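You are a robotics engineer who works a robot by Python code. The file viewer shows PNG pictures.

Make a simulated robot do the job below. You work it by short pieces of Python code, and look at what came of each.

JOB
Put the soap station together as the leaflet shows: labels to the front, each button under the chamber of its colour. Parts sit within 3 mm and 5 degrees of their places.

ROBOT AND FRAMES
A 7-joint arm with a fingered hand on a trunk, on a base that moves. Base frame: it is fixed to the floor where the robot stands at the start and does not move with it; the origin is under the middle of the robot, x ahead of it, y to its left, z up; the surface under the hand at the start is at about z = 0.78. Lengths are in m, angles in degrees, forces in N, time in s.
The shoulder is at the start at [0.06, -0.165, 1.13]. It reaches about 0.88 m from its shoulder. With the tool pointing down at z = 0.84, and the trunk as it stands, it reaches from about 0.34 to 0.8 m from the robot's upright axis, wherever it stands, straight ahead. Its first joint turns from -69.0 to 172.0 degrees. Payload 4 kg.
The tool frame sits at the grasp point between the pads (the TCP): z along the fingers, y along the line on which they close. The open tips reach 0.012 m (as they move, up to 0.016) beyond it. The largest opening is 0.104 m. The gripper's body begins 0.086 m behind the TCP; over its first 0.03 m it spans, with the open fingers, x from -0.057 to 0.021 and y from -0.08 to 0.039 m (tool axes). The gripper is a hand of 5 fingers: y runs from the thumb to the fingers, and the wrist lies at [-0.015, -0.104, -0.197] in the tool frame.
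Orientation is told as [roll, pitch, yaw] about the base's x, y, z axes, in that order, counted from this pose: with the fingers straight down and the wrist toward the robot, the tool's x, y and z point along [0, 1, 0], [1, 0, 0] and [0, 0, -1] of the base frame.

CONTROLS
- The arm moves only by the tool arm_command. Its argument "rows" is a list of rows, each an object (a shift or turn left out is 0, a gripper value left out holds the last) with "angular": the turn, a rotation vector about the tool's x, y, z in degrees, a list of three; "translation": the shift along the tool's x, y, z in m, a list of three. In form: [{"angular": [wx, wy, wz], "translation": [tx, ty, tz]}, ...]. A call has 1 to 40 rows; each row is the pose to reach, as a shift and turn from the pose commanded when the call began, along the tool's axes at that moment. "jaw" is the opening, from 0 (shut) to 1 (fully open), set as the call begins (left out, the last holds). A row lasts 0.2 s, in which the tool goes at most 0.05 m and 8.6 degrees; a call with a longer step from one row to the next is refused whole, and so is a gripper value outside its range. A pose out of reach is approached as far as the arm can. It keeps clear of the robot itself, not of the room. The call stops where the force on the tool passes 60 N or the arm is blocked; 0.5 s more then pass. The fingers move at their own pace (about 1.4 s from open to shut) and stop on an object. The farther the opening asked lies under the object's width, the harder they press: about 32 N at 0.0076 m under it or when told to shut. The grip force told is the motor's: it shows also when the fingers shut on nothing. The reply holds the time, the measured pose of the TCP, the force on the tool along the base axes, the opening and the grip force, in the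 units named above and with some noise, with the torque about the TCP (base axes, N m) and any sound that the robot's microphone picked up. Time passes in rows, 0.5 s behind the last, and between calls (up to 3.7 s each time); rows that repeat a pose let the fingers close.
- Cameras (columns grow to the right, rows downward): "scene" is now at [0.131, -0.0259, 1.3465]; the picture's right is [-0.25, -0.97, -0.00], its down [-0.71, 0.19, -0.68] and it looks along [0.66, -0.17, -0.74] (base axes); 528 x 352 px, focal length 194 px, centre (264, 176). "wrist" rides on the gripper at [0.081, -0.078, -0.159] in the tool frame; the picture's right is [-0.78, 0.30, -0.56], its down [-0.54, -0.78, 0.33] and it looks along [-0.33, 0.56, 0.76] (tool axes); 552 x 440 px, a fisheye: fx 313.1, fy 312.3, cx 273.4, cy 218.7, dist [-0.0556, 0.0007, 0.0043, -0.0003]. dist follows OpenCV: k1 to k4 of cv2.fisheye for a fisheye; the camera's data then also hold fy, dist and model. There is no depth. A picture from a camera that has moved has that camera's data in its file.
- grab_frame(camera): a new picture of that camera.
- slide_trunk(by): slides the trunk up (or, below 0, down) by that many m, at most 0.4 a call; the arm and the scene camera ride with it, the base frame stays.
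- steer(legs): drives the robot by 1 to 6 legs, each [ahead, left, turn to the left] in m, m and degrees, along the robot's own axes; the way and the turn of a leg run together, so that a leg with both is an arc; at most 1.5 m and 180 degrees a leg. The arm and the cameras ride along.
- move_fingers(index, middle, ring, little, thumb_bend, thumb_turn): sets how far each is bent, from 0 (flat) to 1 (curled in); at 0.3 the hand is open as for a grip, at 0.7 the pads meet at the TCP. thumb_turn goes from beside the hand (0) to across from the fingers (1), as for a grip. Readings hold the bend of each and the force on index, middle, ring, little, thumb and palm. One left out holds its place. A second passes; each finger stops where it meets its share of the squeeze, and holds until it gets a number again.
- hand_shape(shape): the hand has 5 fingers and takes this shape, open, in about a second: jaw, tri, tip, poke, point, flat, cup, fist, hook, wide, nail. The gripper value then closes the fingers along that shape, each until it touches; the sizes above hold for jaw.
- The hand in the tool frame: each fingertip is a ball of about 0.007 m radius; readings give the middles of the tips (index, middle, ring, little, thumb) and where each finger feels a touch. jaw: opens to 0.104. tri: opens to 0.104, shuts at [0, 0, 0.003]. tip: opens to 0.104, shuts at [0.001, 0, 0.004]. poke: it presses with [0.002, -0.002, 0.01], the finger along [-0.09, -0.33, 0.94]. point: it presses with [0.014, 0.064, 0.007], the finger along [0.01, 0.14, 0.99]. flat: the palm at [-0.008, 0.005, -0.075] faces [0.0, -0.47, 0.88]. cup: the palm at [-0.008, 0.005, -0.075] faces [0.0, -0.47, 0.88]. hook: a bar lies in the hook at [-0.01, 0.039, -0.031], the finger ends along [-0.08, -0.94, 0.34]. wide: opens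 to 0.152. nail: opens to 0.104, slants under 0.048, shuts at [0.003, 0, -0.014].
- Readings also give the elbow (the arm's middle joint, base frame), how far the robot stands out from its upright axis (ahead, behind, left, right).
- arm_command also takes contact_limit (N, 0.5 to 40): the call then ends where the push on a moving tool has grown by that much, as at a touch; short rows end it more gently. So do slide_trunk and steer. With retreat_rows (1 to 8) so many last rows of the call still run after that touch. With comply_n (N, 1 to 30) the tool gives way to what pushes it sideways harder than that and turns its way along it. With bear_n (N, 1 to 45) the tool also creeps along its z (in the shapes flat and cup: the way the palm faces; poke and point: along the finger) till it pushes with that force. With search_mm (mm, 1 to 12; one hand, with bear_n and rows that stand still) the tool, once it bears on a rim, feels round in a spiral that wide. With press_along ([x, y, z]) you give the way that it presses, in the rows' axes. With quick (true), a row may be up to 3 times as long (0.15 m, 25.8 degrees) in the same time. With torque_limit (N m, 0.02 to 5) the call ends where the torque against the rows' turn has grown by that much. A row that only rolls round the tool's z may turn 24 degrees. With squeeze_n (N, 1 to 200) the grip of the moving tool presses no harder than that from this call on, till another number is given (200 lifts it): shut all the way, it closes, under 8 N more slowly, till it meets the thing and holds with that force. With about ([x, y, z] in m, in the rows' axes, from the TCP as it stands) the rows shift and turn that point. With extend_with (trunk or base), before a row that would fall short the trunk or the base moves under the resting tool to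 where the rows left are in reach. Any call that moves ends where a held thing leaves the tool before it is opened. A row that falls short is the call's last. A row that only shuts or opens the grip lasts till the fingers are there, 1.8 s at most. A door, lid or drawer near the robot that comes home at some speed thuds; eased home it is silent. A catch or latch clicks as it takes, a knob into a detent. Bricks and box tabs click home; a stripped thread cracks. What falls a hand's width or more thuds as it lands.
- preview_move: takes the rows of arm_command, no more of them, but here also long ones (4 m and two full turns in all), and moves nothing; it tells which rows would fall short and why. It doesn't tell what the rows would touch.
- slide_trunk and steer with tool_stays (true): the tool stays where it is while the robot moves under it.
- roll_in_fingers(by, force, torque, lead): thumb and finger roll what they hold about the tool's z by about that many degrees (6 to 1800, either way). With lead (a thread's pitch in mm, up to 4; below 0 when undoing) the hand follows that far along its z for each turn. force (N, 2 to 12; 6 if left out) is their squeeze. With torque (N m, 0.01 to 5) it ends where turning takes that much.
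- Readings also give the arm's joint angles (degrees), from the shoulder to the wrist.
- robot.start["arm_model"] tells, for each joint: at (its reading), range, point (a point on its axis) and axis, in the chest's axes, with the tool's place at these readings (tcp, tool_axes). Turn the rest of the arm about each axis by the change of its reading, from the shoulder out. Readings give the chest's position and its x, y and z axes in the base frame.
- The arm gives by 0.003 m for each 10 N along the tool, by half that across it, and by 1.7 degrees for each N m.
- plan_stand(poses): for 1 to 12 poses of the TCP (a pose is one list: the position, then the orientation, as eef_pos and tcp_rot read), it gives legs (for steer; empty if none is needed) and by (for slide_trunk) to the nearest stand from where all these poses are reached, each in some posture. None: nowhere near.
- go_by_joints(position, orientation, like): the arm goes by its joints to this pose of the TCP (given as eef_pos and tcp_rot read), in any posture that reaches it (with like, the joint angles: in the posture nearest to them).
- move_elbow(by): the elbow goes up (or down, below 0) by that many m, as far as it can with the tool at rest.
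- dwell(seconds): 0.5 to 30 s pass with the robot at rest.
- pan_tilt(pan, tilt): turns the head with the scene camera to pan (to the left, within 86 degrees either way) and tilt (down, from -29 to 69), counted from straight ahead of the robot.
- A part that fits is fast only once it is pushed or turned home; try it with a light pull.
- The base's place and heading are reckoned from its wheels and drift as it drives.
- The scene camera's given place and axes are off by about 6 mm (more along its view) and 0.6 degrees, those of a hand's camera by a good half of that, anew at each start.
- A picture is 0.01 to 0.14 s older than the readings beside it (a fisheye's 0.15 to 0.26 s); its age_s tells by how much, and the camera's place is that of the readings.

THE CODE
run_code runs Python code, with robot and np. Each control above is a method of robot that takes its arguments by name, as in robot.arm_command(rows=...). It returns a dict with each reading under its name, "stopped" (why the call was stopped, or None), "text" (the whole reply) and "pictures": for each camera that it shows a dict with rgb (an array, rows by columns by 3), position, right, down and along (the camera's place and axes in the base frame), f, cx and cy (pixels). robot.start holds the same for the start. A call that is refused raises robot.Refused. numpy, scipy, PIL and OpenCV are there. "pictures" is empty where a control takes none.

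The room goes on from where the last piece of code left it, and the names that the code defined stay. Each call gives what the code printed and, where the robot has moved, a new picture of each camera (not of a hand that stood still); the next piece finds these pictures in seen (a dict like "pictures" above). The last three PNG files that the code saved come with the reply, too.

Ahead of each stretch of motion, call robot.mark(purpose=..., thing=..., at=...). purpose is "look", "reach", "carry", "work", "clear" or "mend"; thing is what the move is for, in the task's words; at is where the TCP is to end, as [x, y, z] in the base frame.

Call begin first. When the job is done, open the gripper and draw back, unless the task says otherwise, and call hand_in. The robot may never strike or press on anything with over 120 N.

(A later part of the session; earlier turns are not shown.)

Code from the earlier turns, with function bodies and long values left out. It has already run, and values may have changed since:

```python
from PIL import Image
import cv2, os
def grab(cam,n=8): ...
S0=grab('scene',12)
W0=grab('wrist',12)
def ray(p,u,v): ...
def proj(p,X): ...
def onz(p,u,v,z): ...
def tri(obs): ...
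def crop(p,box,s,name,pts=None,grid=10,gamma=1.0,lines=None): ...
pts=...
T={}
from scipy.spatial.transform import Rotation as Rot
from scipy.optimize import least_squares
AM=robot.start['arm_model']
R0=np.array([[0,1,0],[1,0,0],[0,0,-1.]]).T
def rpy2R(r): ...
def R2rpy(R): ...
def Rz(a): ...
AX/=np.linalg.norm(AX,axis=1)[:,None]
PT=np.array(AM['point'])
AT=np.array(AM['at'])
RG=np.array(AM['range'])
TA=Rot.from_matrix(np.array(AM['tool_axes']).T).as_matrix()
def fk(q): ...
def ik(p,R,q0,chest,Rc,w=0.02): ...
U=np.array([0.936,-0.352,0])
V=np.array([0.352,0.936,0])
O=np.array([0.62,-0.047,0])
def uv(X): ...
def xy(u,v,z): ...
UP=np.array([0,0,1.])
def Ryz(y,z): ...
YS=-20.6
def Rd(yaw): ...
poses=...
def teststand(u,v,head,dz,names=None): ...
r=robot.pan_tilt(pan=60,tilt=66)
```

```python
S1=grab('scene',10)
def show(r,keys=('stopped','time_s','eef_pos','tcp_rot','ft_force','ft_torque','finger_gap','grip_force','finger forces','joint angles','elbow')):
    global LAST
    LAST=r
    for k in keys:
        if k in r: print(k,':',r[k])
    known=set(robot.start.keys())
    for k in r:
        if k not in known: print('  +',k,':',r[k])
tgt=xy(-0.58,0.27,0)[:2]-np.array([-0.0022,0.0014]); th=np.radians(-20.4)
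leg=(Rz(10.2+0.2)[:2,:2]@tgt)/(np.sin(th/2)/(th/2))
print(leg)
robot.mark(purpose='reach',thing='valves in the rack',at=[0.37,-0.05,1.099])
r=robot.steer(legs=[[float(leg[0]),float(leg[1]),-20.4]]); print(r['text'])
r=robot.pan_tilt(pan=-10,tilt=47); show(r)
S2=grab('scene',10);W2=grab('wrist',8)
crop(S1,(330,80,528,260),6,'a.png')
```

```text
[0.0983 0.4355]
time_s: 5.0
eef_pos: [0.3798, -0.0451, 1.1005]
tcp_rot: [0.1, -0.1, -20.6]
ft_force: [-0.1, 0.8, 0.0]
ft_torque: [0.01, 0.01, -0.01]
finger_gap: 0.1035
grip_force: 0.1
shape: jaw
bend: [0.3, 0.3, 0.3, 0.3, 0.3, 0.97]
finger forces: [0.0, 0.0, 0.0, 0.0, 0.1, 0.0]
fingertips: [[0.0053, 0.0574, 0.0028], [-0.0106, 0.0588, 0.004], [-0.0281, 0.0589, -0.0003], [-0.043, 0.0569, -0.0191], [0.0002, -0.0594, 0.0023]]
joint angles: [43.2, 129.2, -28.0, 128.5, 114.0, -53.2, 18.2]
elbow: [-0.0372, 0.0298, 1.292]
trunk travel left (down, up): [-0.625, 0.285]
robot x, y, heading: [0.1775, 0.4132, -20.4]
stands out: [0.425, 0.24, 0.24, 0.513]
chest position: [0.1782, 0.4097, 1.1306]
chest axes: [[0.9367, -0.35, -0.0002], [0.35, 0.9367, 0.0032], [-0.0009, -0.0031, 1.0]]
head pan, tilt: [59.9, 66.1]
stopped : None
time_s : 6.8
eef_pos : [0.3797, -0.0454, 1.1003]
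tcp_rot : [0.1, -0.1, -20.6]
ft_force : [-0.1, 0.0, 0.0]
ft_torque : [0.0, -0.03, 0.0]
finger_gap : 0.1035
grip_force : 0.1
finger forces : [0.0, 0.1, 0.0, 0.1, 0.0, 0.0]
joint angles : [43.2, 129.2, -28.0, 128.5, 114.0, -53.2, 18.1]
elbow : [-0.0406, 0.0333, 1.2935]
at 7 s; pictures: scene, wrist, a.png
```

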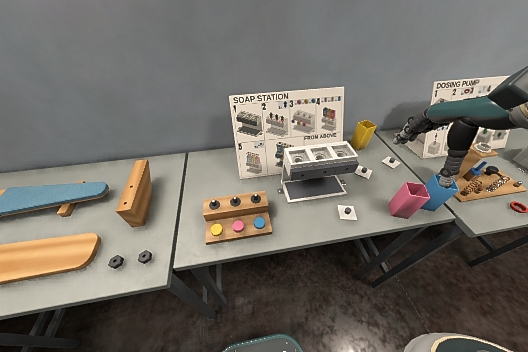

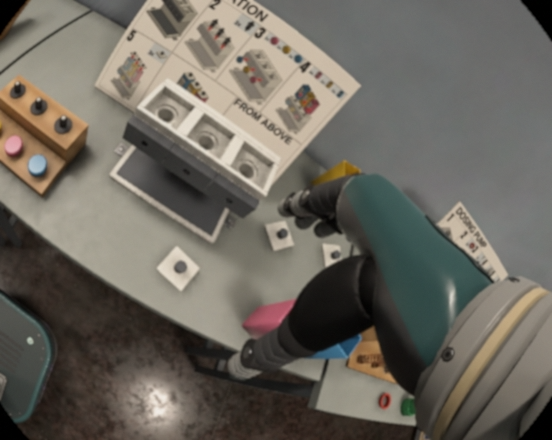

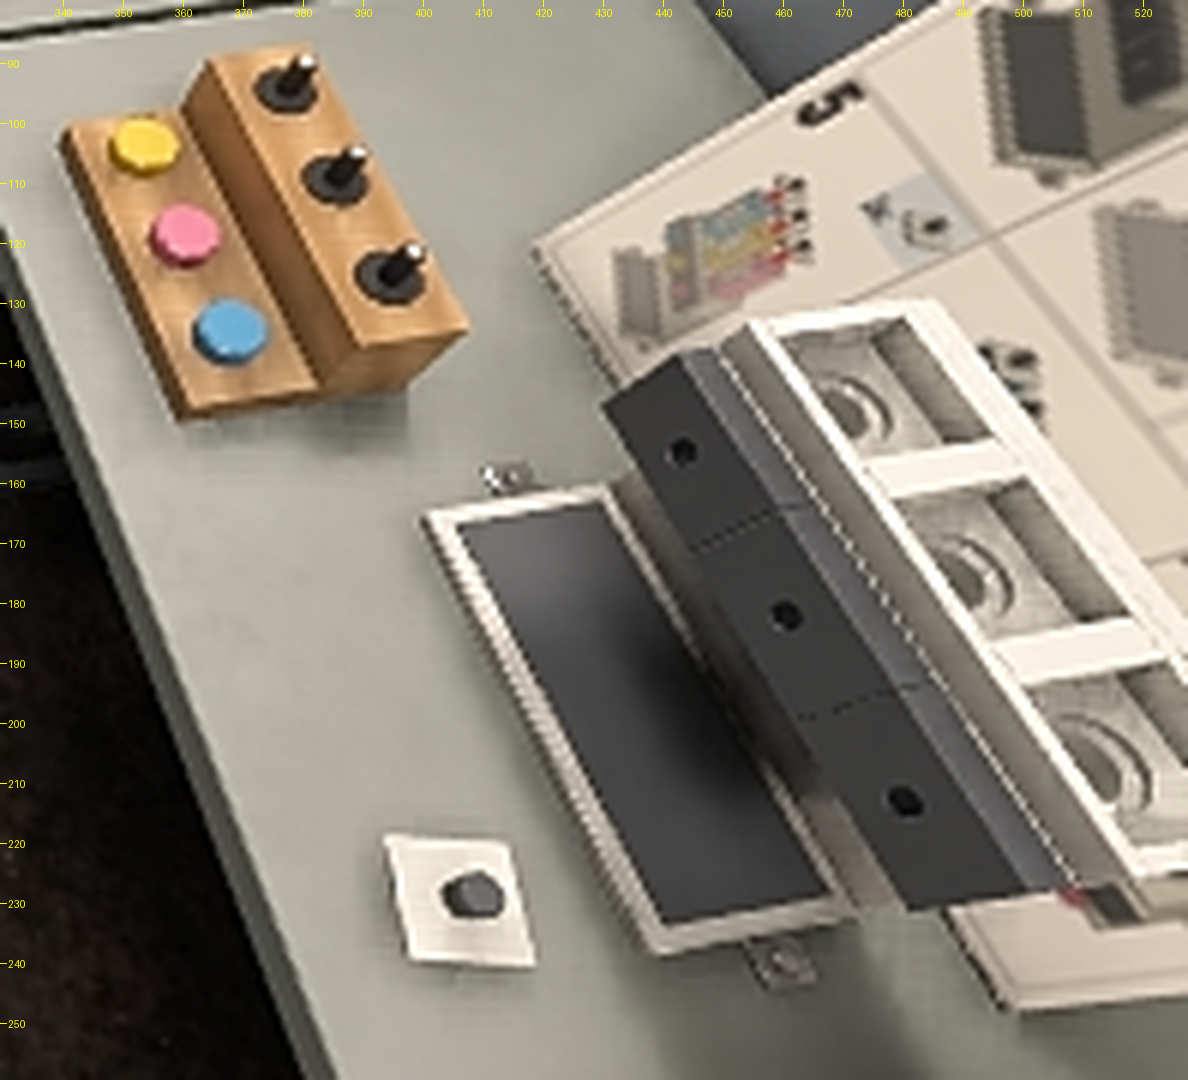

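```python
crop(S2,(195,180,285,250),12,'a.png',grid=5)
crop(S2,(275,135,370,225),12,'b.png',grid=5,gamma=1.2)
crop(W2,(0,65,300,300),4,'c.png')
```

```text
at 7 s; pictures: a.png, b.png, c.png
```

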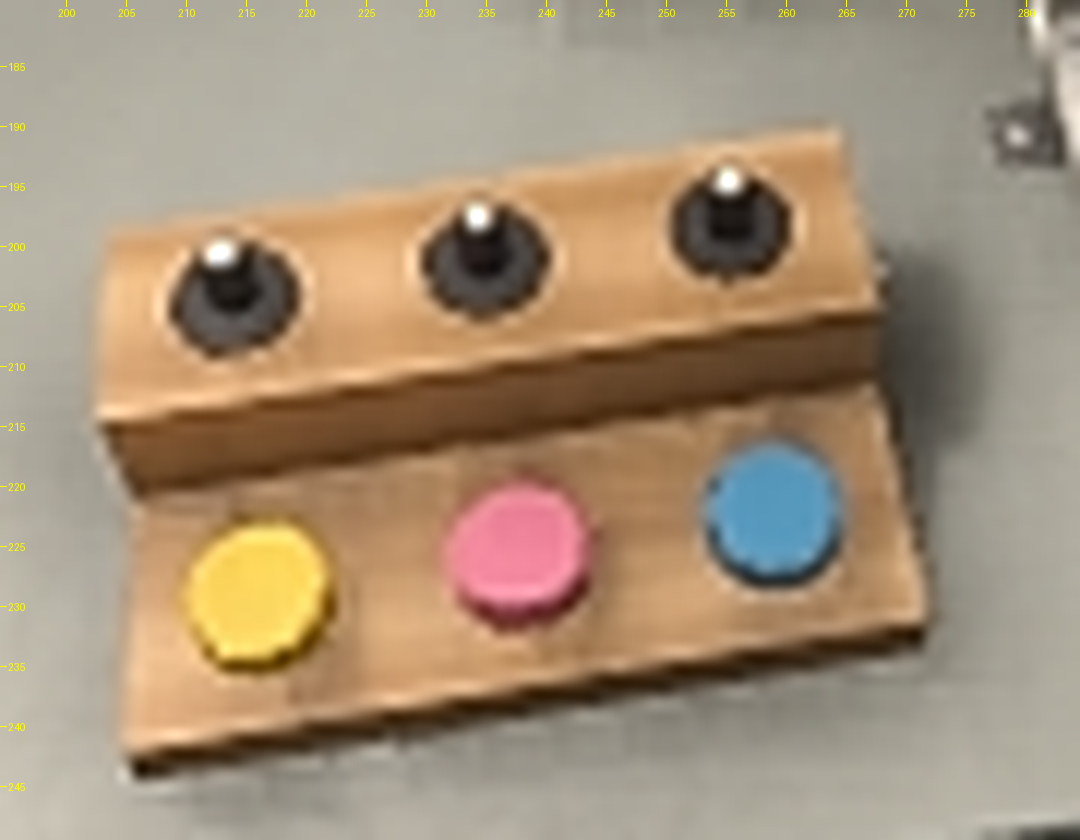

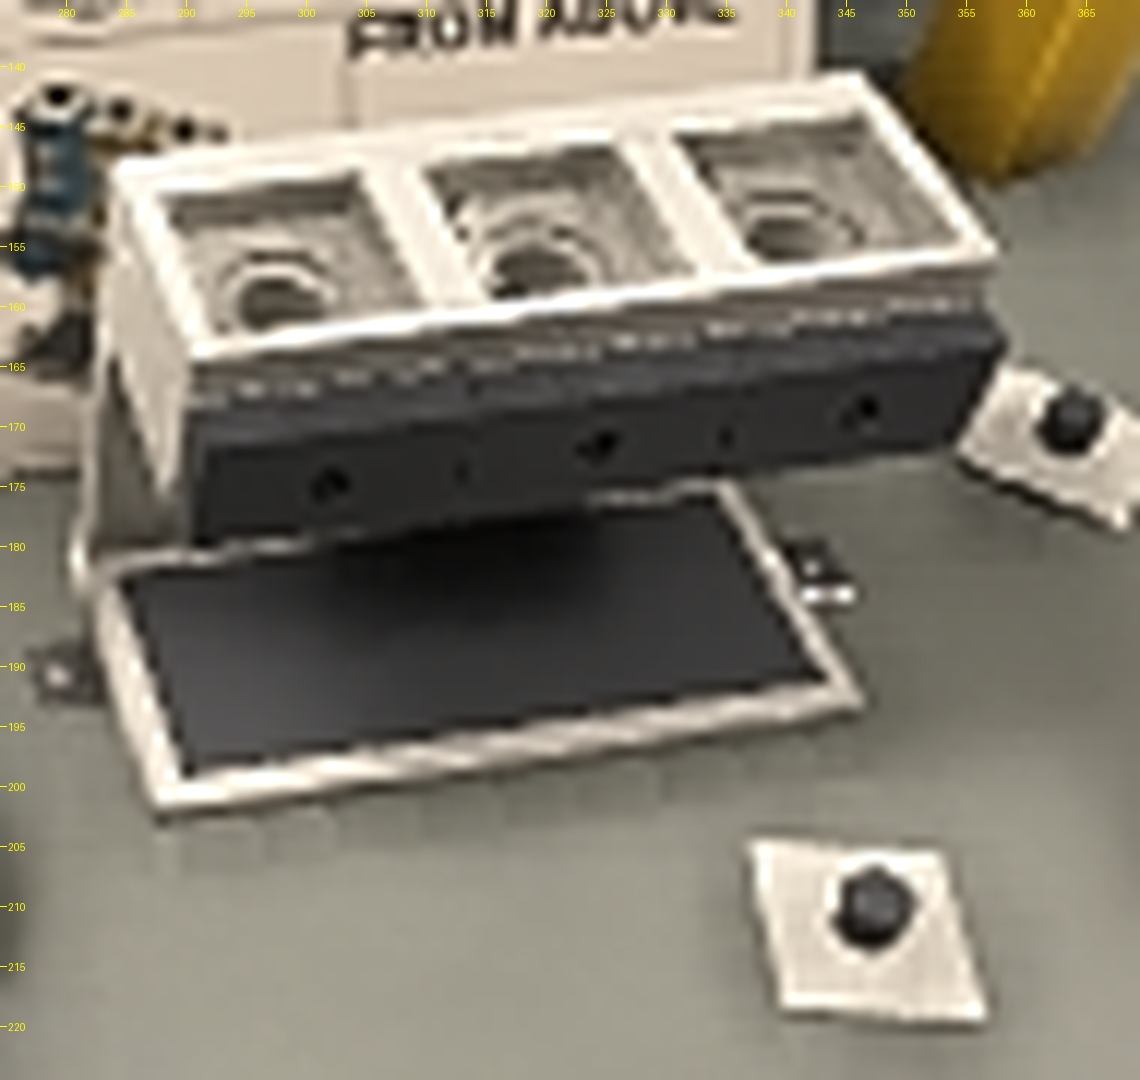

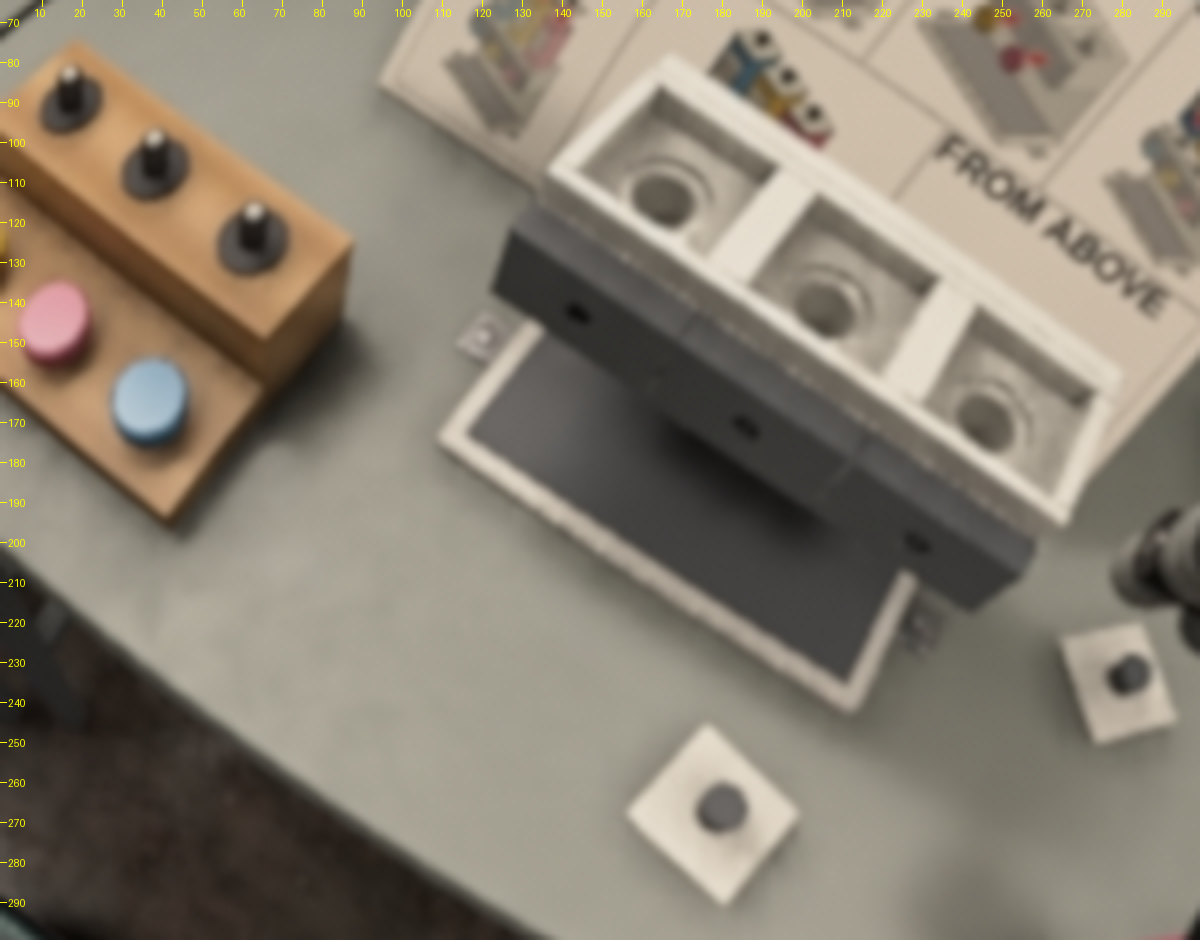

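```python
VIEWS={'S0':(S0,'scene',0),'W0':(W0,'wrist',0),'S1':(S1,'scene',0),'S2':(S2,'scene',1),'W2':(W2,'wrist',1)}
OBS=[]
def add(view,d,sig=0.5):
    for k,(u,v) in d.items(): OBS.append((view,k,u,v,sig))
for k,(a,b) in pts.items():
    if k in('valve3','valve3f','valve2','btnblue','trayFL','trayFR'): continue
    add('S0',{k:a}); add('W0',{k:b},0.7)
add('S0',{'t1':(128.5,177.6),'t2':(146.7,179.1),'t3':(165.7,180.4),'f1':(131.3,181.5),'f2':(149.4,183),'f3':(167.7,184.3),'by':(123.6,202.6),'bp':(142.5,204.3),'bb':(161.5,206),'tiFL':(206.4,193.2),'tiFR':(262.3,197.6)})
add('W0',{'t3':(32.7,26.6),'f3':(32.3,33.6),'t2':(26.6,13.4),'f2':(25.7,19.8),'tiFL':(51.3,80.8),'tiFR':(93.3,151.3),'l1a':(60,146.8),'l1b':(67,172.5),'l1c':(40,183.2),'l1d':(33.3,156.3)},0.7)
add('S1',{'t1':(380.7,89.7),'t2':(389,105),'t3':(399,121.5),'f1':(377.3,94.5),'f2':(385.3,109.8),'f3':(394.5,126),'by':(353.7,103.3),'bp':(360.5,118.5),'bb':(368.2,134.3),'hole1':(443.3,154.7),'hole2':(460.7,182),'hole3':(480.3,213),'topFL':(453.7,133.2),'topBL':(484.5,129),'tiFL':(405.3,167.2),'tiFR':(440.8,233.8),'l1d':(393.5,218.5),'l1a':(414.3,219.8),'l1b':(419,240.5),'l1c':(397.8,239.2)})
add('S2',{'t1':(212.75,200.4),'t2':(234.3,197.4),'t3':(255.25,194.4),'f1':(214,204.25),'f2':(234.9,201.1),'f3':(255.4,198.2),'by':(215.9,228.6),'bp':(237.7,225),'bb':(258.8,221.8),'topFL':(290.3,164.6),'topBL':(283.7,147.9),'topBR':(346,140.6),'topFR':(357.8,155.6),'hole1':(301.9,174.75),'hole2':(324.4,171.5),'hole3':(346.5,168.6),'tiFL':(289.7,199.4),'tiFR':(343.7,191.2),'l1d':(337,204.4),'l1a':(352.8,205.6),'l1b':(356.8,219.6),'l1c':(339.7,218.5)})
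add('W2',{'t1':(17,82.75),'t2':(38,99),'t3':(63,117.25),'f1':(17.25,90.5),'f2':(38.25,106.5),'f3':(62.75,124.75),'bp':(13.25,144.5),'bb':(37,163.5),'topFL':(136.25,107),'topBL':(166.25,78.25),'topBR':(280.25,158.25),'topFR':(266.5,195.25),'hole1':(144,142.75),'hole2':(186,171.5),'hole3':(228.75,200.25),'tiFL':(115.75,172.5),'tiFR':(211.25,235.75),'l1d':(176.5,245),'l1a':(199.75,268),'l1b':(180.5,291),'l1c':(155.75,267.75)})
CAL={'scene':np.zeros(6),'wrist':np.zeros(6)}; DRIFT={0:np.zeros(3),1:np.zeros(3)}; REF=1
def corr(p,cam,c=None,d=None,e=None):
    c=CAL[cam] if c is None else c
    q=dict(p);R=np.array([p['right'],p['down'],p['along']]).T
    U_,_,Vt=np.linalg.svd(R);R=U_@Vt
    pos=p['position']+R@c[:3]*1e-3;R=R@Rot.from_rotvec(np.radians(c[3:])).as_matrix()
    if e is not None:
        pos=pos+e[:3]*1e-3;R=Rot.from_rotvec(np.radians(e[3:])).as_matrix()@R
    if d is not None:
        Z=Rz(d[2]);pos=O+Z@(pos-O)+np.array([d[0],d[1],0])*1e-3;R=Z@R
    q['position']=pos;q['right'],q['down'],q['along']=R.T
    return q
VE={}
def cv(name):
    p,cam,st=VIEWS[name]; return corr(p,cam,d=DRIFT[st],e=VE.get(name))
def BA(verbose=True,extra=None):
    global PTS
    names=sorted({o[1] for o in OBS});names=[n for n in names if sum(o[1]==n for o in OBS)>=2]
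    ob=[o for o in OBS if o[1] in names];vn=sorted({o[0] for o in ob});sts=[s for s in DRIFT if s!=REF]
    X0=np.array([tri([(cv(o[0]),o[2],o[3]) for o in ob if o[1]==n])[0] for n in names])
    x0=np.r_[CAL['scene'],CAL['wrist'],np.concatenate([DRIFT[s] for s in sts]),np.zeros(6*len(vn)),X0.ravel()*1000]
    n1=12+3*len(sts);n2=n1+6*len(vn)
    byv={v:([names.index(o[1]) for o in ob if o[0]==v],np.array([o[2:4] for o in ob if o[0]==v]),np.array([o[4] for o in ob if o[0]==v])) for v in vn}
    def f(x):
        C={'scene':x[:6],'wrist':x[6:12]};D={s:x[12+3*i:15+3*i] for i,s in enumerate(sts)};D[REF]=np.zeros(3)
        X=x[n2:].reshape(-1,3)/1000;res=[]
        for i,v in enumerate(vn):
            p,cam,st=VIEWS[v];q=corr(p,cam,C[cam],D[st],x[n1+6*i:n1+6*i+6]);ii,uv_,sg=byv[v]
            res.append(((proj(q,X[ii])-uv_)/sg[:,None]).ravel())
        res.append(x[:6]/[4,4,6,.4,.4,.4]);res.append(x[6:12]/[2.5,2.5,3.5,.25,.25,.25])
        for s in sts: res.append(D[s]/[15,15,1.0])
        res.append((x[n1:n2].reshape(-1,6)/[.4,.4,.4,.06,.06,.06]).ravel())
        if extra: res.append(extra(dict(zip(names,X))))
        return np.concatenate(res)
    s=least_squares(f,x0,loss='soft_l1',f_scale=2.0);x=s.x
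    CAL['scene'],CAL['wrist']=x[:6],x[6:12]
    for i,st in enumerate(sts): DRIFT[st]=x[12+3*i:15+3*i]
    DRIFT[REF]=np.zeros(3)
    for i,v in enumerate(vn): VE[v]=x[n1+6*i:n1+6*i+6]
    PTS=dict(zip(names,x[n2:].reshape(-1,3)/1000))
    sd=np.sqrt(np.diag(np.linalg.inv(s.jac.T@s.jac)))
    print('cal',CAL,DRIFT,'\nsd',sd[:n1])
    for v in vn:
        ii,uv_,sg=byv[v];e=proj(cv(v),np.array([PTS[names[i]] for i in ii]))-uv_
        print(v,'rms',np.sqrt((e**2).mean()).round(2),'ve',VE[v].round(2),[(names[i],e[j].round(1).tolist()) for j,i in enumerate(ii) if abs(e[j]).max()>2.5*sg[j]])
    if verbose:
        for i,n in enumerate(names): print(n,PTS[n],uv(PTS[n]),sd[n2+3*i:n2+3*i+3].round(1))
BA()
r=robot.hand_shape(shape='tri'); show(r,('fingertips','finger_gap','bend'))
```

```text
cal {'scene': array([ 7.1728,  2.2742,  6.2093, -0.1413,  0.1098, -0.1657]), 'wrist': array([ 1.1089, -2.273 , -1.694 ,  0.1869,  0.1937,  0.1053])} {0: array([ 1.0929, -0.9132, -0.1739]), 1: array([0., 0., 0.])} 
sd [2.0067 2.2795 2.6683 0.1603 0.1759 0.1881 2.3426 1.8963 3.2833 0.1965
 0.1825 0.1849 2.2089 4.2123 0.1599]
S0 rms 0.14 ve [ 0.08  0.09  0.    0.01 -0.02  0.03] []
S1 rms 5.36 ve [ 0.01  0.05  0.01  0.02 -0.    0.01] [('l1d', [19.0, 0.7]), ('l1a', [4.0, 13.0]), ('l1b', [-19.0, -0.9]), ('l1c', [-3.8, -15.0])]
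S2 rms 0.35 ve [-0.19 -0.1  -0.07 -0.01  0.04 -0.04] [('l1b', [0.0, -1.5])]
W0 rms 4.98 ve [-0.1  -0.15  0.06 -0.02 -0.   -0.02] [('topBL', [2.6, -0.7]), ('l1a', [-6.0, 12.8]), ('l1b', [-25.2, 9.8]), ('l1c', [2.4, -17.7]), ('l1d', [23.9, -10.2])]
W2 rms 1.6 ve [ 0.18  0.1  -0.01  0.01 -0.02  0.02] [('l1d', [-2.2, 1.6]), ('l1a', [-7.3, -1.4]), ('l1b', [2.3, -1.4]), ('l1c', [6.0, 1.2])]
bb [0.5654 0.2016 0.8036] [-0.1386  0.2135  0.8036] [4.2 2.3 6.6]
blueA [ 0.3877 -0.344   0.8881] [-0.1129 -0.3598  0.8881] [3.6 7.1 6.2]
blueB [ 0.3479 -0.3785  0.8906] [-0.138  -0.4061  0.8906] [3.4 7.5 6.2]
blueC [ 0.3133 -0.3407  0.887 ] [-0.1837 -0.3828  0.887 ] [3.  7.1 5.9]
blueD [ 0.353  -0.3048  0.8872] [-0.1592 -0.3353  0.8872] [3.1 6.7 5.9]
bp [0.5875 0.2625 0.8037] [-0.1394  0.2783  0.8037] [4.4 2.2 6.7]
by [0.6097 0.3241 0.8054] [-0.1402  0.3438  0.8054] [4.9 2.3 6.8]
f1 [0.6758 0.2998 0.8321] [-0.0698  0.3443  0.8321] [5.5 2.4 6.5]
f2 [0.6536 0.2385 0.8316] [-0.0691  0.279   0.8316] [5.2 2.3 6.3]
f3 [0.6302 0.1765 0.8324] [-0.0691  0.2127  0.8324] [4.9 2.5 6.2]
hole1 [0.5881 0.0335 0.9049] [-0.0582  0.0641  0.9049] [4.3 3.4 5.3]
hole2 [ 0.5624 -0.0346  0.9055] [-0.0582 -0.0087  0.9055] [4.1 4.1 5.2]
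hole3 [ 0.5367 -0.1027  0.906 ] [-0.0584 -0.0814  0.906 ] [3.9 4.7 5.1]
l1a [ 0.4583 -0.0899  0.8131] [-0.1363 -0.0971  0.8131] [ 4.9 10.4 13. ]
l1b [ 0.4253 -0.0861  0.7829] [-0.1684 -0.1051  0.7829] [3.2 5.1 7.7]
l1c [ 0.4597 -0.0542  0.7548] [-0.1475 -0.0632  0.7548] [3.5 5.6 8.7]
l1d [ 0.4938 -0.0647  0.784 ] [-0.1119 -0.0609  0.784 ] [4.  4.9 7.6]
l2a [ 0.5983 -0.2901  0.7799] [ 0.0653 -0.2352  0.7799] [6.6 6.8 8.7]
l2b [ 0.5471 -0.3114  0.7821] [ 0.0249 -0.2731  0.7821] [5.8 7.  8.5]
l2c [ 0.526  -0.2613  0.779 ] [-0.0126 -0.2337  0.779 ] [5.2 6.4 8.2]
l2d [ 0.576  -0.2403  0.7794] [ 0.0268 -0.1964  0.7794] [6.  6.2 8.3]
l3a [ 0.5694 -0.4453  0.7839] [ 0.0928 -0.3906  0.7839] [7.2 9.2 9.8]
l3b [ 0.5184 -0.4521  0.7788] [ 0.0475 -0.4149  0.7788] [6.2 9.2 9.6]
l3c [ 0.5094 -0.3957  0.7851] [ 0.0193 -0.3653  0.7851] [5.7 8.2 8.9]
l3d [ 0.5647 -0.3921  0.7826] [ 0.0698 -0.3425  0.7826] [6.7 8.2 9.3]
pinkA [ 0.4155 -0.2348  0.8887] [-0.1253 -0.2478  0.8887] [3.5 6.  5.9]
pinkB [ 0.3777 -0.2732  0.8904] [-0.1472 -0.297   0.8904] [3.2 6.4 5.9]
pinkC [ 0.3417 -0.2377  0.8861] [-0.1934 -0.2765  0.8861] [2.9 6.1 5.8]
pinkD [ 0.3768 -0.1991  0.8882] [-0.174  -0.228   0.8882] [3.  5.7 5.7]
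t1 [0.6766 0.2997 0.8516] [-0.069   0.3444  0.8516] [5.5 2.4 6.3]
t2 [0.6536 0.2385 0.8513] [-0.069   0.2791  0.8513] [5.1 2.3 6.1]
t3 [0.6298 0.1762 0.853 ] [-0.0694  0.2124  0.853 ] [4.8 2.5 6. ]
tiFL [0.5978 0.0595 0.7839] [-0.0583  0.0919  0.7839] [4.6 3.3 6.6]
tiFR [ 0.5258 -0.1284  0.7874] [-0.0595 -0.1093  0.7874] [3.9 5.1 6.2]
topBL [0.686  0.0344 0.9409] [0.0331 0.0994 0.9409] [5.9 3.5 5.3]
topBR [ 0.614  -0.1678  0.9394] [ 0.037  -0.1152  0.9394] [4.7 5.4 4.8]
topFL [0.6172 0.0612 0.9375] [-0.0407  0.1003  0.9375] [4.6 3.2 5. ]
topFR [ 0.5409 -0.1428  0.9404] [-0.0404 -0.1175  0.9404] [3.9 5.1 4.8]
yelA [ 0.73   -0.3753  0.8837] [ 0.2185 -0.2686  0.8837] [9.8 8.1 8. ]
yelB [ 0.7134 -0.4241  0.8925] [ 0.2202 -0.3201  0.8925] [10.   8.9  8.2]
yelC [ 0.6643 -0.4212  0.8889] [ 0.1732 -0.3346  0.8889] [8.9 8.8 8.1]
yelCb [ 0.6659 -0.4197  0.7739] [ 0.1741 -0.3327  0.7739] [ 9.2  8.9 10.4]
yelD [ 0.6719 -0.3678  0.8873] [ 0.1615 -0.2819  0.8873] [8.4 7.8 7.6]
yelDb [ 0.6718 -0.3695  0.7726] [ 0.162  -0.2836  0.7726] [8.8 8.1 9.9]
fingertips : [[0.0088, 0.0579, 0.0024], [-0.0088, 0.0589, 0.0036], [-0.0253, -0.0066, -0.0513], [-0.0361, -0.0096, -0.0546], [0.0002, -0.0594, 0.0023]]
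finger_gap : 0.1021
bend : [0.31, 0.3, 0.93, 0.92, 0.3, 0.97]
at 8 s; pictures: scene, wrist
```

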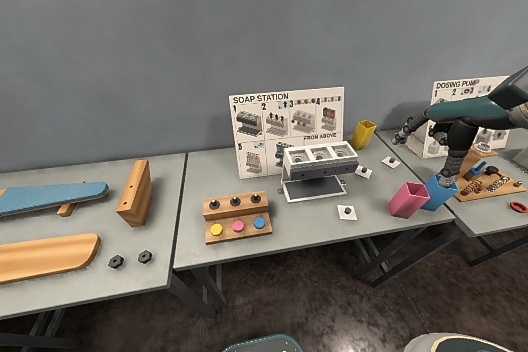

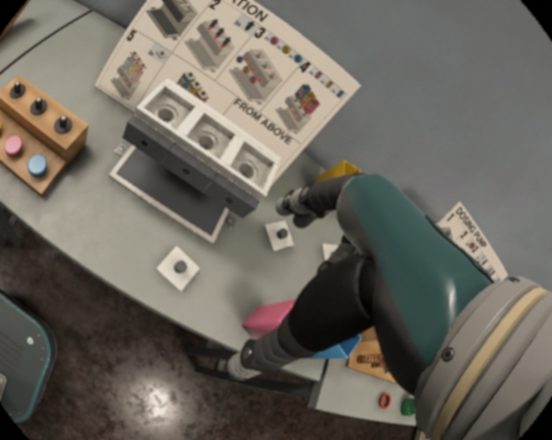

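```python
OBS=[o for o in OBS if not o[1].startswith('l1')]
from scipy.spatial.transform import Slerp
from scipy.interpolate import CubicSpline, PchipInterpolator
def pose(r=None):
    r=r or LAST
    return np.array(r['eef_pos']),rpy2R(r['tcp_rot'])
def mkrows(way,step=0.04,astep=7.0,base=None,ease=True,hold=0,blend=0.03):
    p0,Rb=base if base is not None else pose()
    Ps=[p0]+[np.array(w[0],float) for w in way];Rs=[Rb]
    for w in way: Rs.append(Rs[-1] if w[1] is None else w[1])
    # dense polyline in "row units"
    dp=[];dq=[];ds=[0]
    for i in range(len(way)):
        L=np.linalg.norm(Ps[i+1]-Ps[i]);A=np.degrees(Rot.from_matrix(Rs[i].T@Rs[i+1]).magnitude())
        ds.append(ds[-1]+max(L/step,A/astep,1e-4))
    ds=np.array(ds);Ps=np.array(Ps);sl=Slerp(ds,Rot.from_matrix(np.array(Rs)));tot=ds[-1]
    def at(s):
        w=min(0.6,s,tot-s) if (blend and len(way)>1) else 0
        ss=np.clip(s+np.linspace(-w,w,7),0,tot)
        return np.array([np.interp(ss,ds,Ps[:,k]).mean() for k in range(3)]),sl(ss).mean().as_matrix()
    if ease and tot>2:
        n=int(np.ceil(tot+1.4));wts=np.ones(n);wts[0]=0.45;wts[-1]=0.35
        if n>4: wts[-2]=0.8
    else:
        n=max(1,int(np.ceil(tot-1e-6)));wts=np.ones(n)
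    S=np.cumsum(wts)/wts.sum()*tot
    rows=[]
    for s in S:
        p,R=at(min(s,tot))
        rows.append({'translation':(Rb.T@(p-p0)).tolist(),'angular':Rot.from_matrix(Rb.T@R).as_rotvec(degrees=True).tolist()})
    return rows+[rows[-1]]*hold
def go(way,step=0.04,astep=7.0,base=None,ease=True,hold=0,quiet=False,**kw):
    rows=mkrows(way,step,astep,base,ease,hold)
    r=robot.arm_command(rows=rows,**kw)
    if quiet:
        global LAST; LAST=r
        if r['stopped']: print('STOPPED',r['stopped'])
    else: show(r)
    return r
def prev(way,**kw):
    r=robot.preview_move(rows=mkrows(way,**kw)); print(r['text'] if isinstance(r,dict) else r)
RD=Rd(YS)
prev([(xy(-0.13,0.04,1.01),RD),(xy(-0.069,0.2127,0.90),RD),(xy(-0.069,0.2127,0.84),RD)])
robot.mark(purpose='reach',thing='first valve',at=xy(-0.069,0.2127,0.843).tolist())
go([(xy(-0.13,0.03,1.0),RD)],jaw=0.35)
print(LAST['fingertips'])
W3=grab('wrist',8);S3=grab('scene',6)
crop(W3,(0,0,552,440),2,'a.png',grid=20)
```

```text
every row is in reach
fingertips at the last pose, as now bent (base frame): [[0.688, 0.166, 0.836], [0.682, 0.149, 0.835], [0.615, 0.157, 0.891], [0.609, 0.147, 0.895], [0.575, 0.199, 0.837]]
stopped : None
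time_s : 10.0
eef_pos : [0.5097, 0.0268, 0.9987]
tcp_rot : [0.1, -0.1, -20.6]
ft_force : [-0.5, -0.3, 0.3]
ft_torque : [0.04, -0.01, 0.01]
finger_gap : 0.0342
grip_force : 0.0
finger forces : [0.0, 0.0, 0.0, 0.1, 0.1, 0.0]
joint angles : [-7.6, 128.2, 5.1, 132.7, 79.2, -39.2, 65.4]
elbow : [0.1302, -0.0245, 1.3376]
  + joints allow a turn about the tool's z of : [120.0, -220.0]
[[0.0092, 0.0249, 0.0041], [-0.0075, 0.0255, 0.0037], [-0.0243, -0.0072, -0.0553], [-0.0367, -0.0089, -0.0609], [-0.0002, -0.0258, 0.003]]
at 10 s; pictures: scene, wrist, a.png
```

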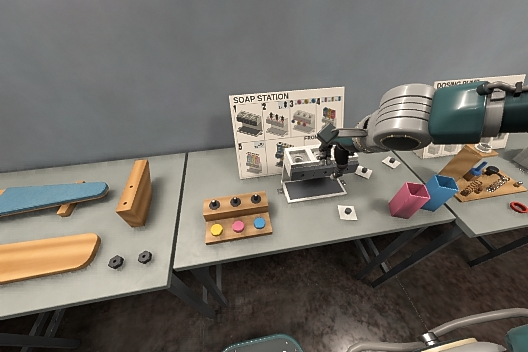

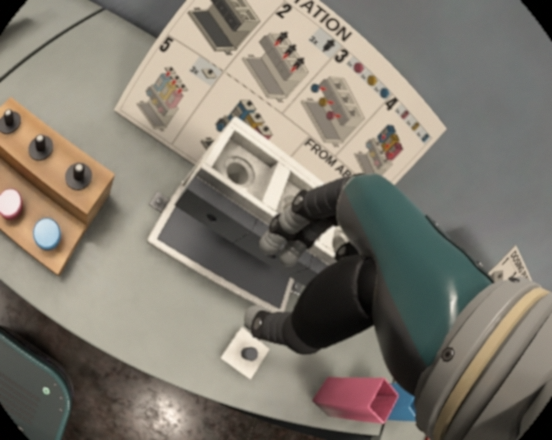

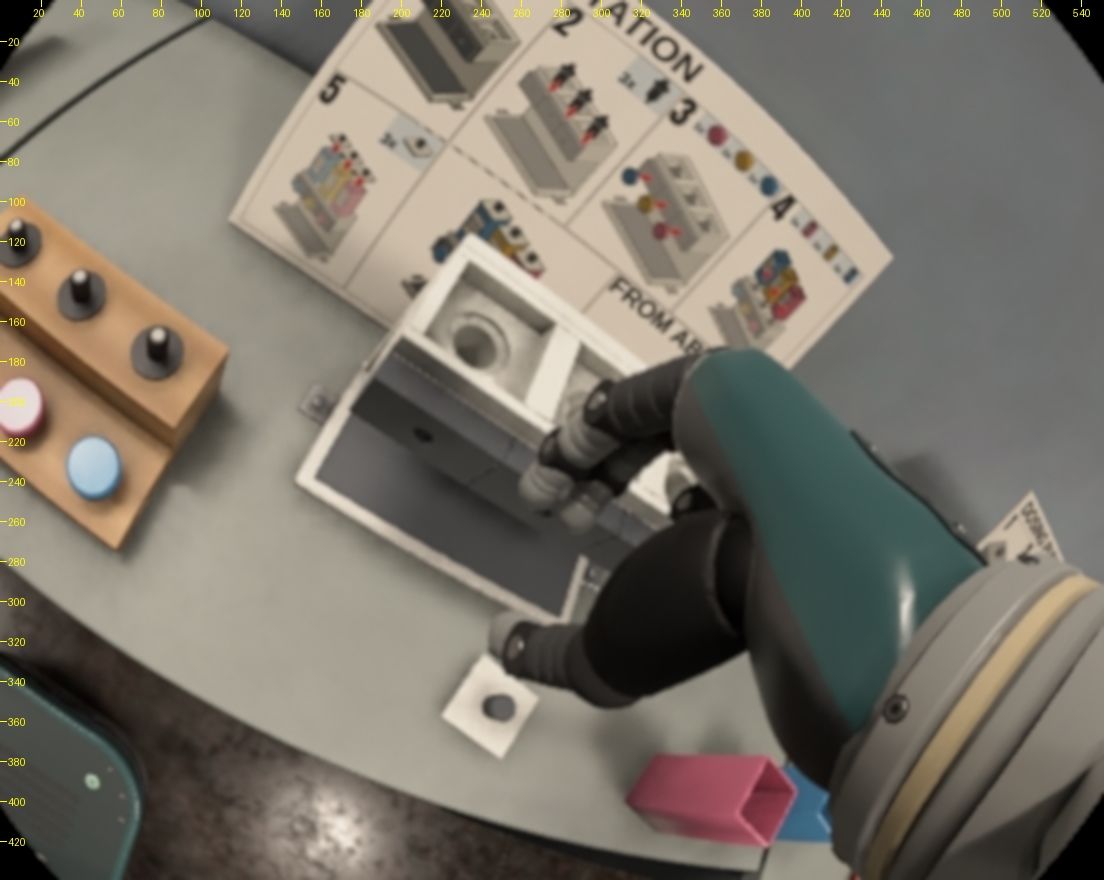

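```python
VIEWS['W3']=(W3,'wrist',1); R3=LAST
def rect(p,org,ex,ey,w,h,res,name=None,gamma=1.0):
    xs=(np.arange(int(w/res))+.5)*res;ys=(np.arange(int(h/res))+.5)*res
    X=np.array(org)+xs[None,:,None]*np.array(ex)+ys[:,None,None]*np.array(ey)
    m=proj(p,X.reshape(-1,3)).reshape(len(ys),len(xs),2).astype(np.float32)
    im=cv2.remap(p['rgb'].astype(np.float32),m[...,0],m[...,1],cv2.INTER_CUBIC)
    if name: Image.fromarray((255*(np.clip(im,0,255)/255)**gamma).astype(np.uint8)).save(name)
    return im
dn=xy(0.078,0,0.78)-xy(0.238,0,1.04);dn/=np.linalg.norm(dn)
rect(cv('W3'),xy(0.238,0.25,1.04),-V,dn,0.44,0.31,0.00036,'a.png')
def tipsw(r):
    p,R=pose(r); return p+np.array(r['fingertips'])@R.T
q=cv('W3')
print(proj(q,tipsw(R3)))
crop(W3,(140,105,310,345),5,'b.png',pts=proj(q,np.r_[tipsw(R3),[PTS[k] for k in ['topFL','topBL','hole1','tiFL','tiFR']]]),gamma=0.8)
crop(W3,(0,95,130,285),6,'c.png',pts=proj(q,np.array([PTS[k] for k in ['t1','t2','t3','f1','f2','f3','bp','bb']])))
```

```text
[[265.1386 243.6831]
 [284.9005 255.172 ]
 [357.7246 294.2073]
 [379.1703 304.2809]
 [252.497  318.7014]]
at 10 s; pictures: a.png, b.png, c.png
```

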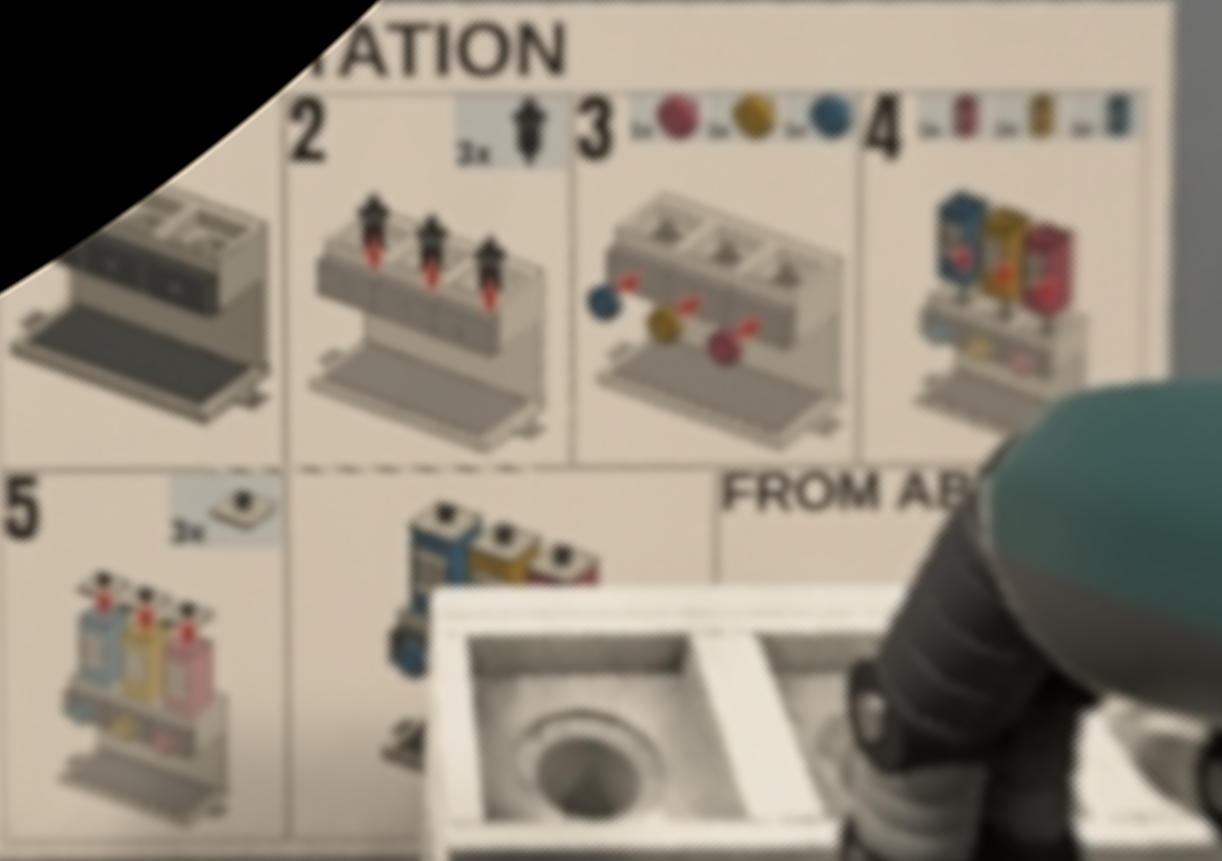

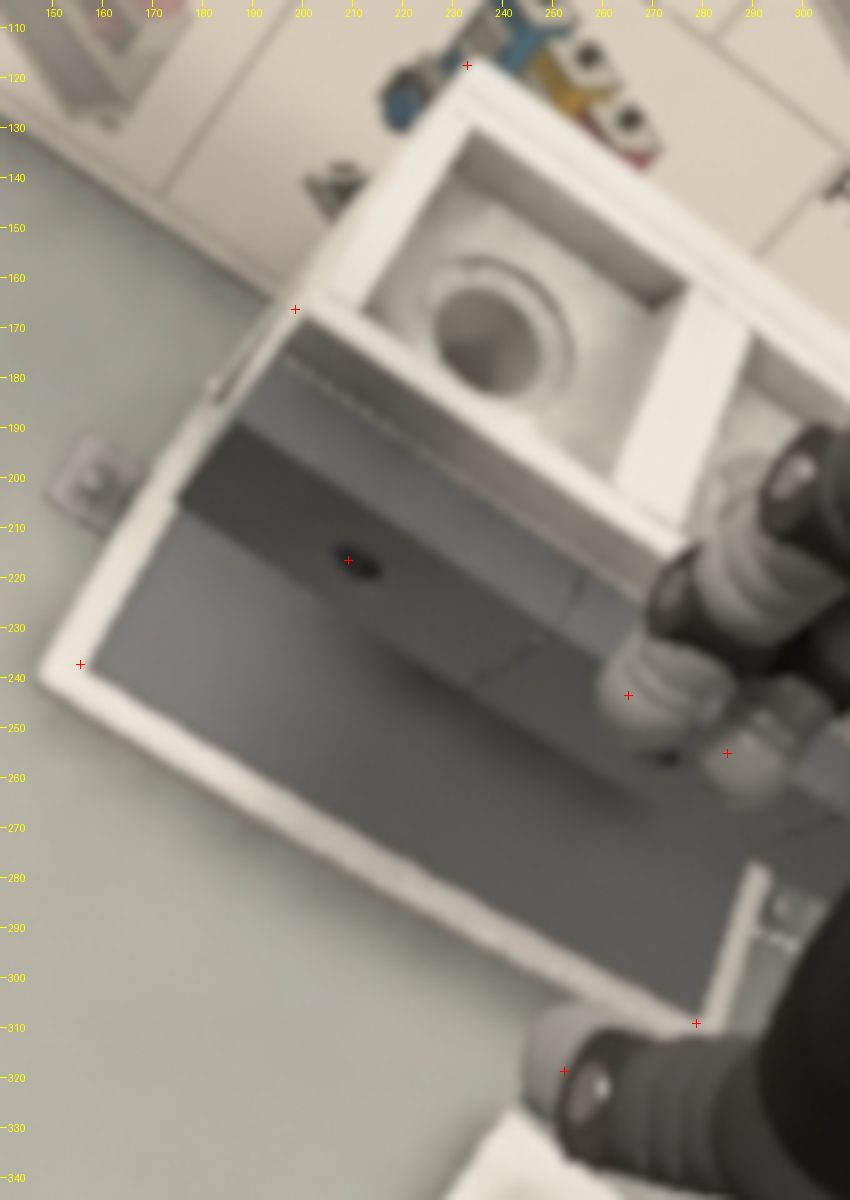

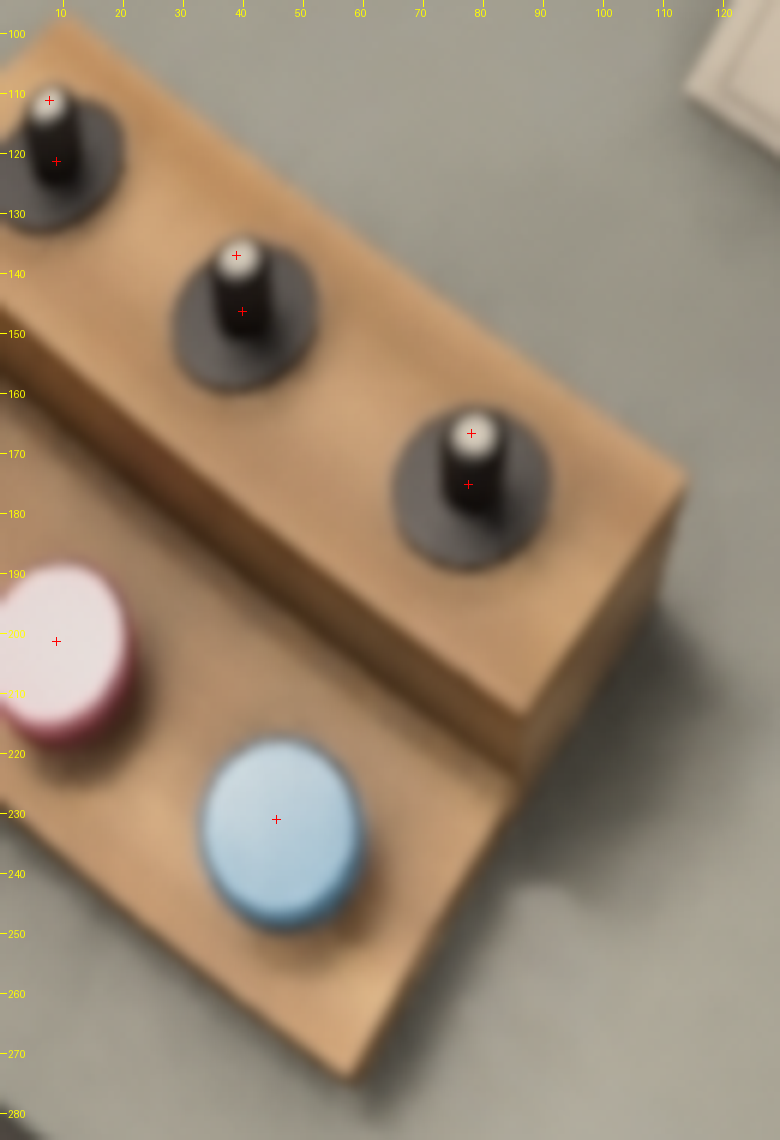

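```python
add('W3',{'topBL':(234.3,115.9),'topFL':(199.5,167.1),'hole1':(210.9,217.1),'tiFL':(156.7,238.1),'p1BL':(234.3,129.9),'p1BR':(278.3,161.5),'p1FR':(261.9,201.5),'p1FL':(210.3,166.7),'bore1':(237.1,172.9),'t1':(7.8,111.7),'t2':(39.3,137.3),'t3':(78.5,166.9),'f2':(40.3,147),'f3':(78,175.6),'bb':(46.1,232)})
add('W2',{'p1BL':(165.25,85.75),'p1BR':(195.25,106),'p1FR':(178.5,128),'p1FL':(144,107.75),'bore1':(165.25,114.5),'bore2':(206,141.5),'bore3':(246,170.5)})
add('W0',{'bore1':(87,27),'bore2':(103.5,49.3),'bore3':(123.8,76.5)},0.8)
BA(False)
for k in ['t3','f3','f2','f1','bore1','hole1']: print(k,uv(PTS[k]))
f3=PTS['f3']
go([(np.r_[f3[:2],0.925]-0.02*U-0.04*V,RD),(np.r_[f3[:2],0.885],RD)])
W4=grab('wrist',8);S4=grab('scene',6);VIEWS['W4']=(W4,'wrist',1);R4=LAST
print(LAST['fingertips'])
q=cv('W4')
crop(W4,(60,150,330,400),4,'a.png',pts=proj(q,np.r_[tipsw(R4),[PTS[k] for k in ['t1','t2','t3','f1','f2','f3','by','bp','bb']]]),gamma=0.8)
```

```text
cal {'scene': array([ 7.5485,  2.857 ,  6.3244, -0.1202,  0.1479, -0.1102]), 'wrist': array([ 0.1165, -2.0255, -2.9816,  0.146 ,  0.1468,  0.1415])} {0: array([ 2.3822,  1.9335, -0.08  ]), 1: array([0., 0., 0.])} 
sd [1.9476 2.2199 2.6958 0.1565 0.1649 0.1683 1.8515 1.7405 3.0444 0.1724
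 0.151  0.1568 1.8904 2.262  0.1537]
S0 rms 0.15 ve [ 0.08  0.11 -0.01  0.02 -0.01  0.03] []
S1 rms 0.18 ve [ 0.01  0.02 -0.01  0.01 -0.    0.  ] []
S2 rms 0.15 ve [-0.17 -0.12 -0.03 -0.02  0.03 -0.04] []
W0 rms 0.45 ve [-0.09 -0.13  0.03 -0.02  0.   -0.02] [('topBL', [3.4, -0.7])]
W2 rms 0.24 ve [ 0.17  0.06  0.08 -0.01 -0.04  0.01] []
W3 rms 0.22 ve [-0.    0.06 -0.07  0.02  0.01  0.  ] []
t3 [-0.0721  0.2122  0.8562]
f3 [-0.0721  0.2123  0.8361]
f2 [-0.0722  0.2777  0.8354]
f1 [-0.0727  0.3428  0.8358]
bore1 [-0.0118  0.065   0.9238]
hole1 [-0.0613  0.0645  0.9082]
stopped : None
time_s : 12.1
eef_pos : [0.6242, 0.1777, 0.884]
tcp_rot : [-0.2, 0.3, -20.7]
ft_force : [0.0, 0.1, 0.5]
ft_torque : [0.0, -0.02, 0.03]
finger_gap : 0.0342
grip_force : 0.1
finger forces : [0.1, 0.0, 0.0, 0.0, 0.1, 0.0]
joint angles : [-62.1, 146.8, 48.6, 123.6, 53.6, -58.5, 103.9]
elbow : [0.3667, -0.0188, 1.2538]
  + joints allow a turn about the tool's z of : [0.0, -40.0]
[[0.0092, 0.0249, 0.0041], [-0.0075, 0.0255, 0.0037], [-0.0243, -0.0072, -0.0553], [-0.0367, -0.0089, -0.0609], [-0.0002, -0.0258, 0.003]]
at 12 s; pictures: scene, wrist, a.png
```

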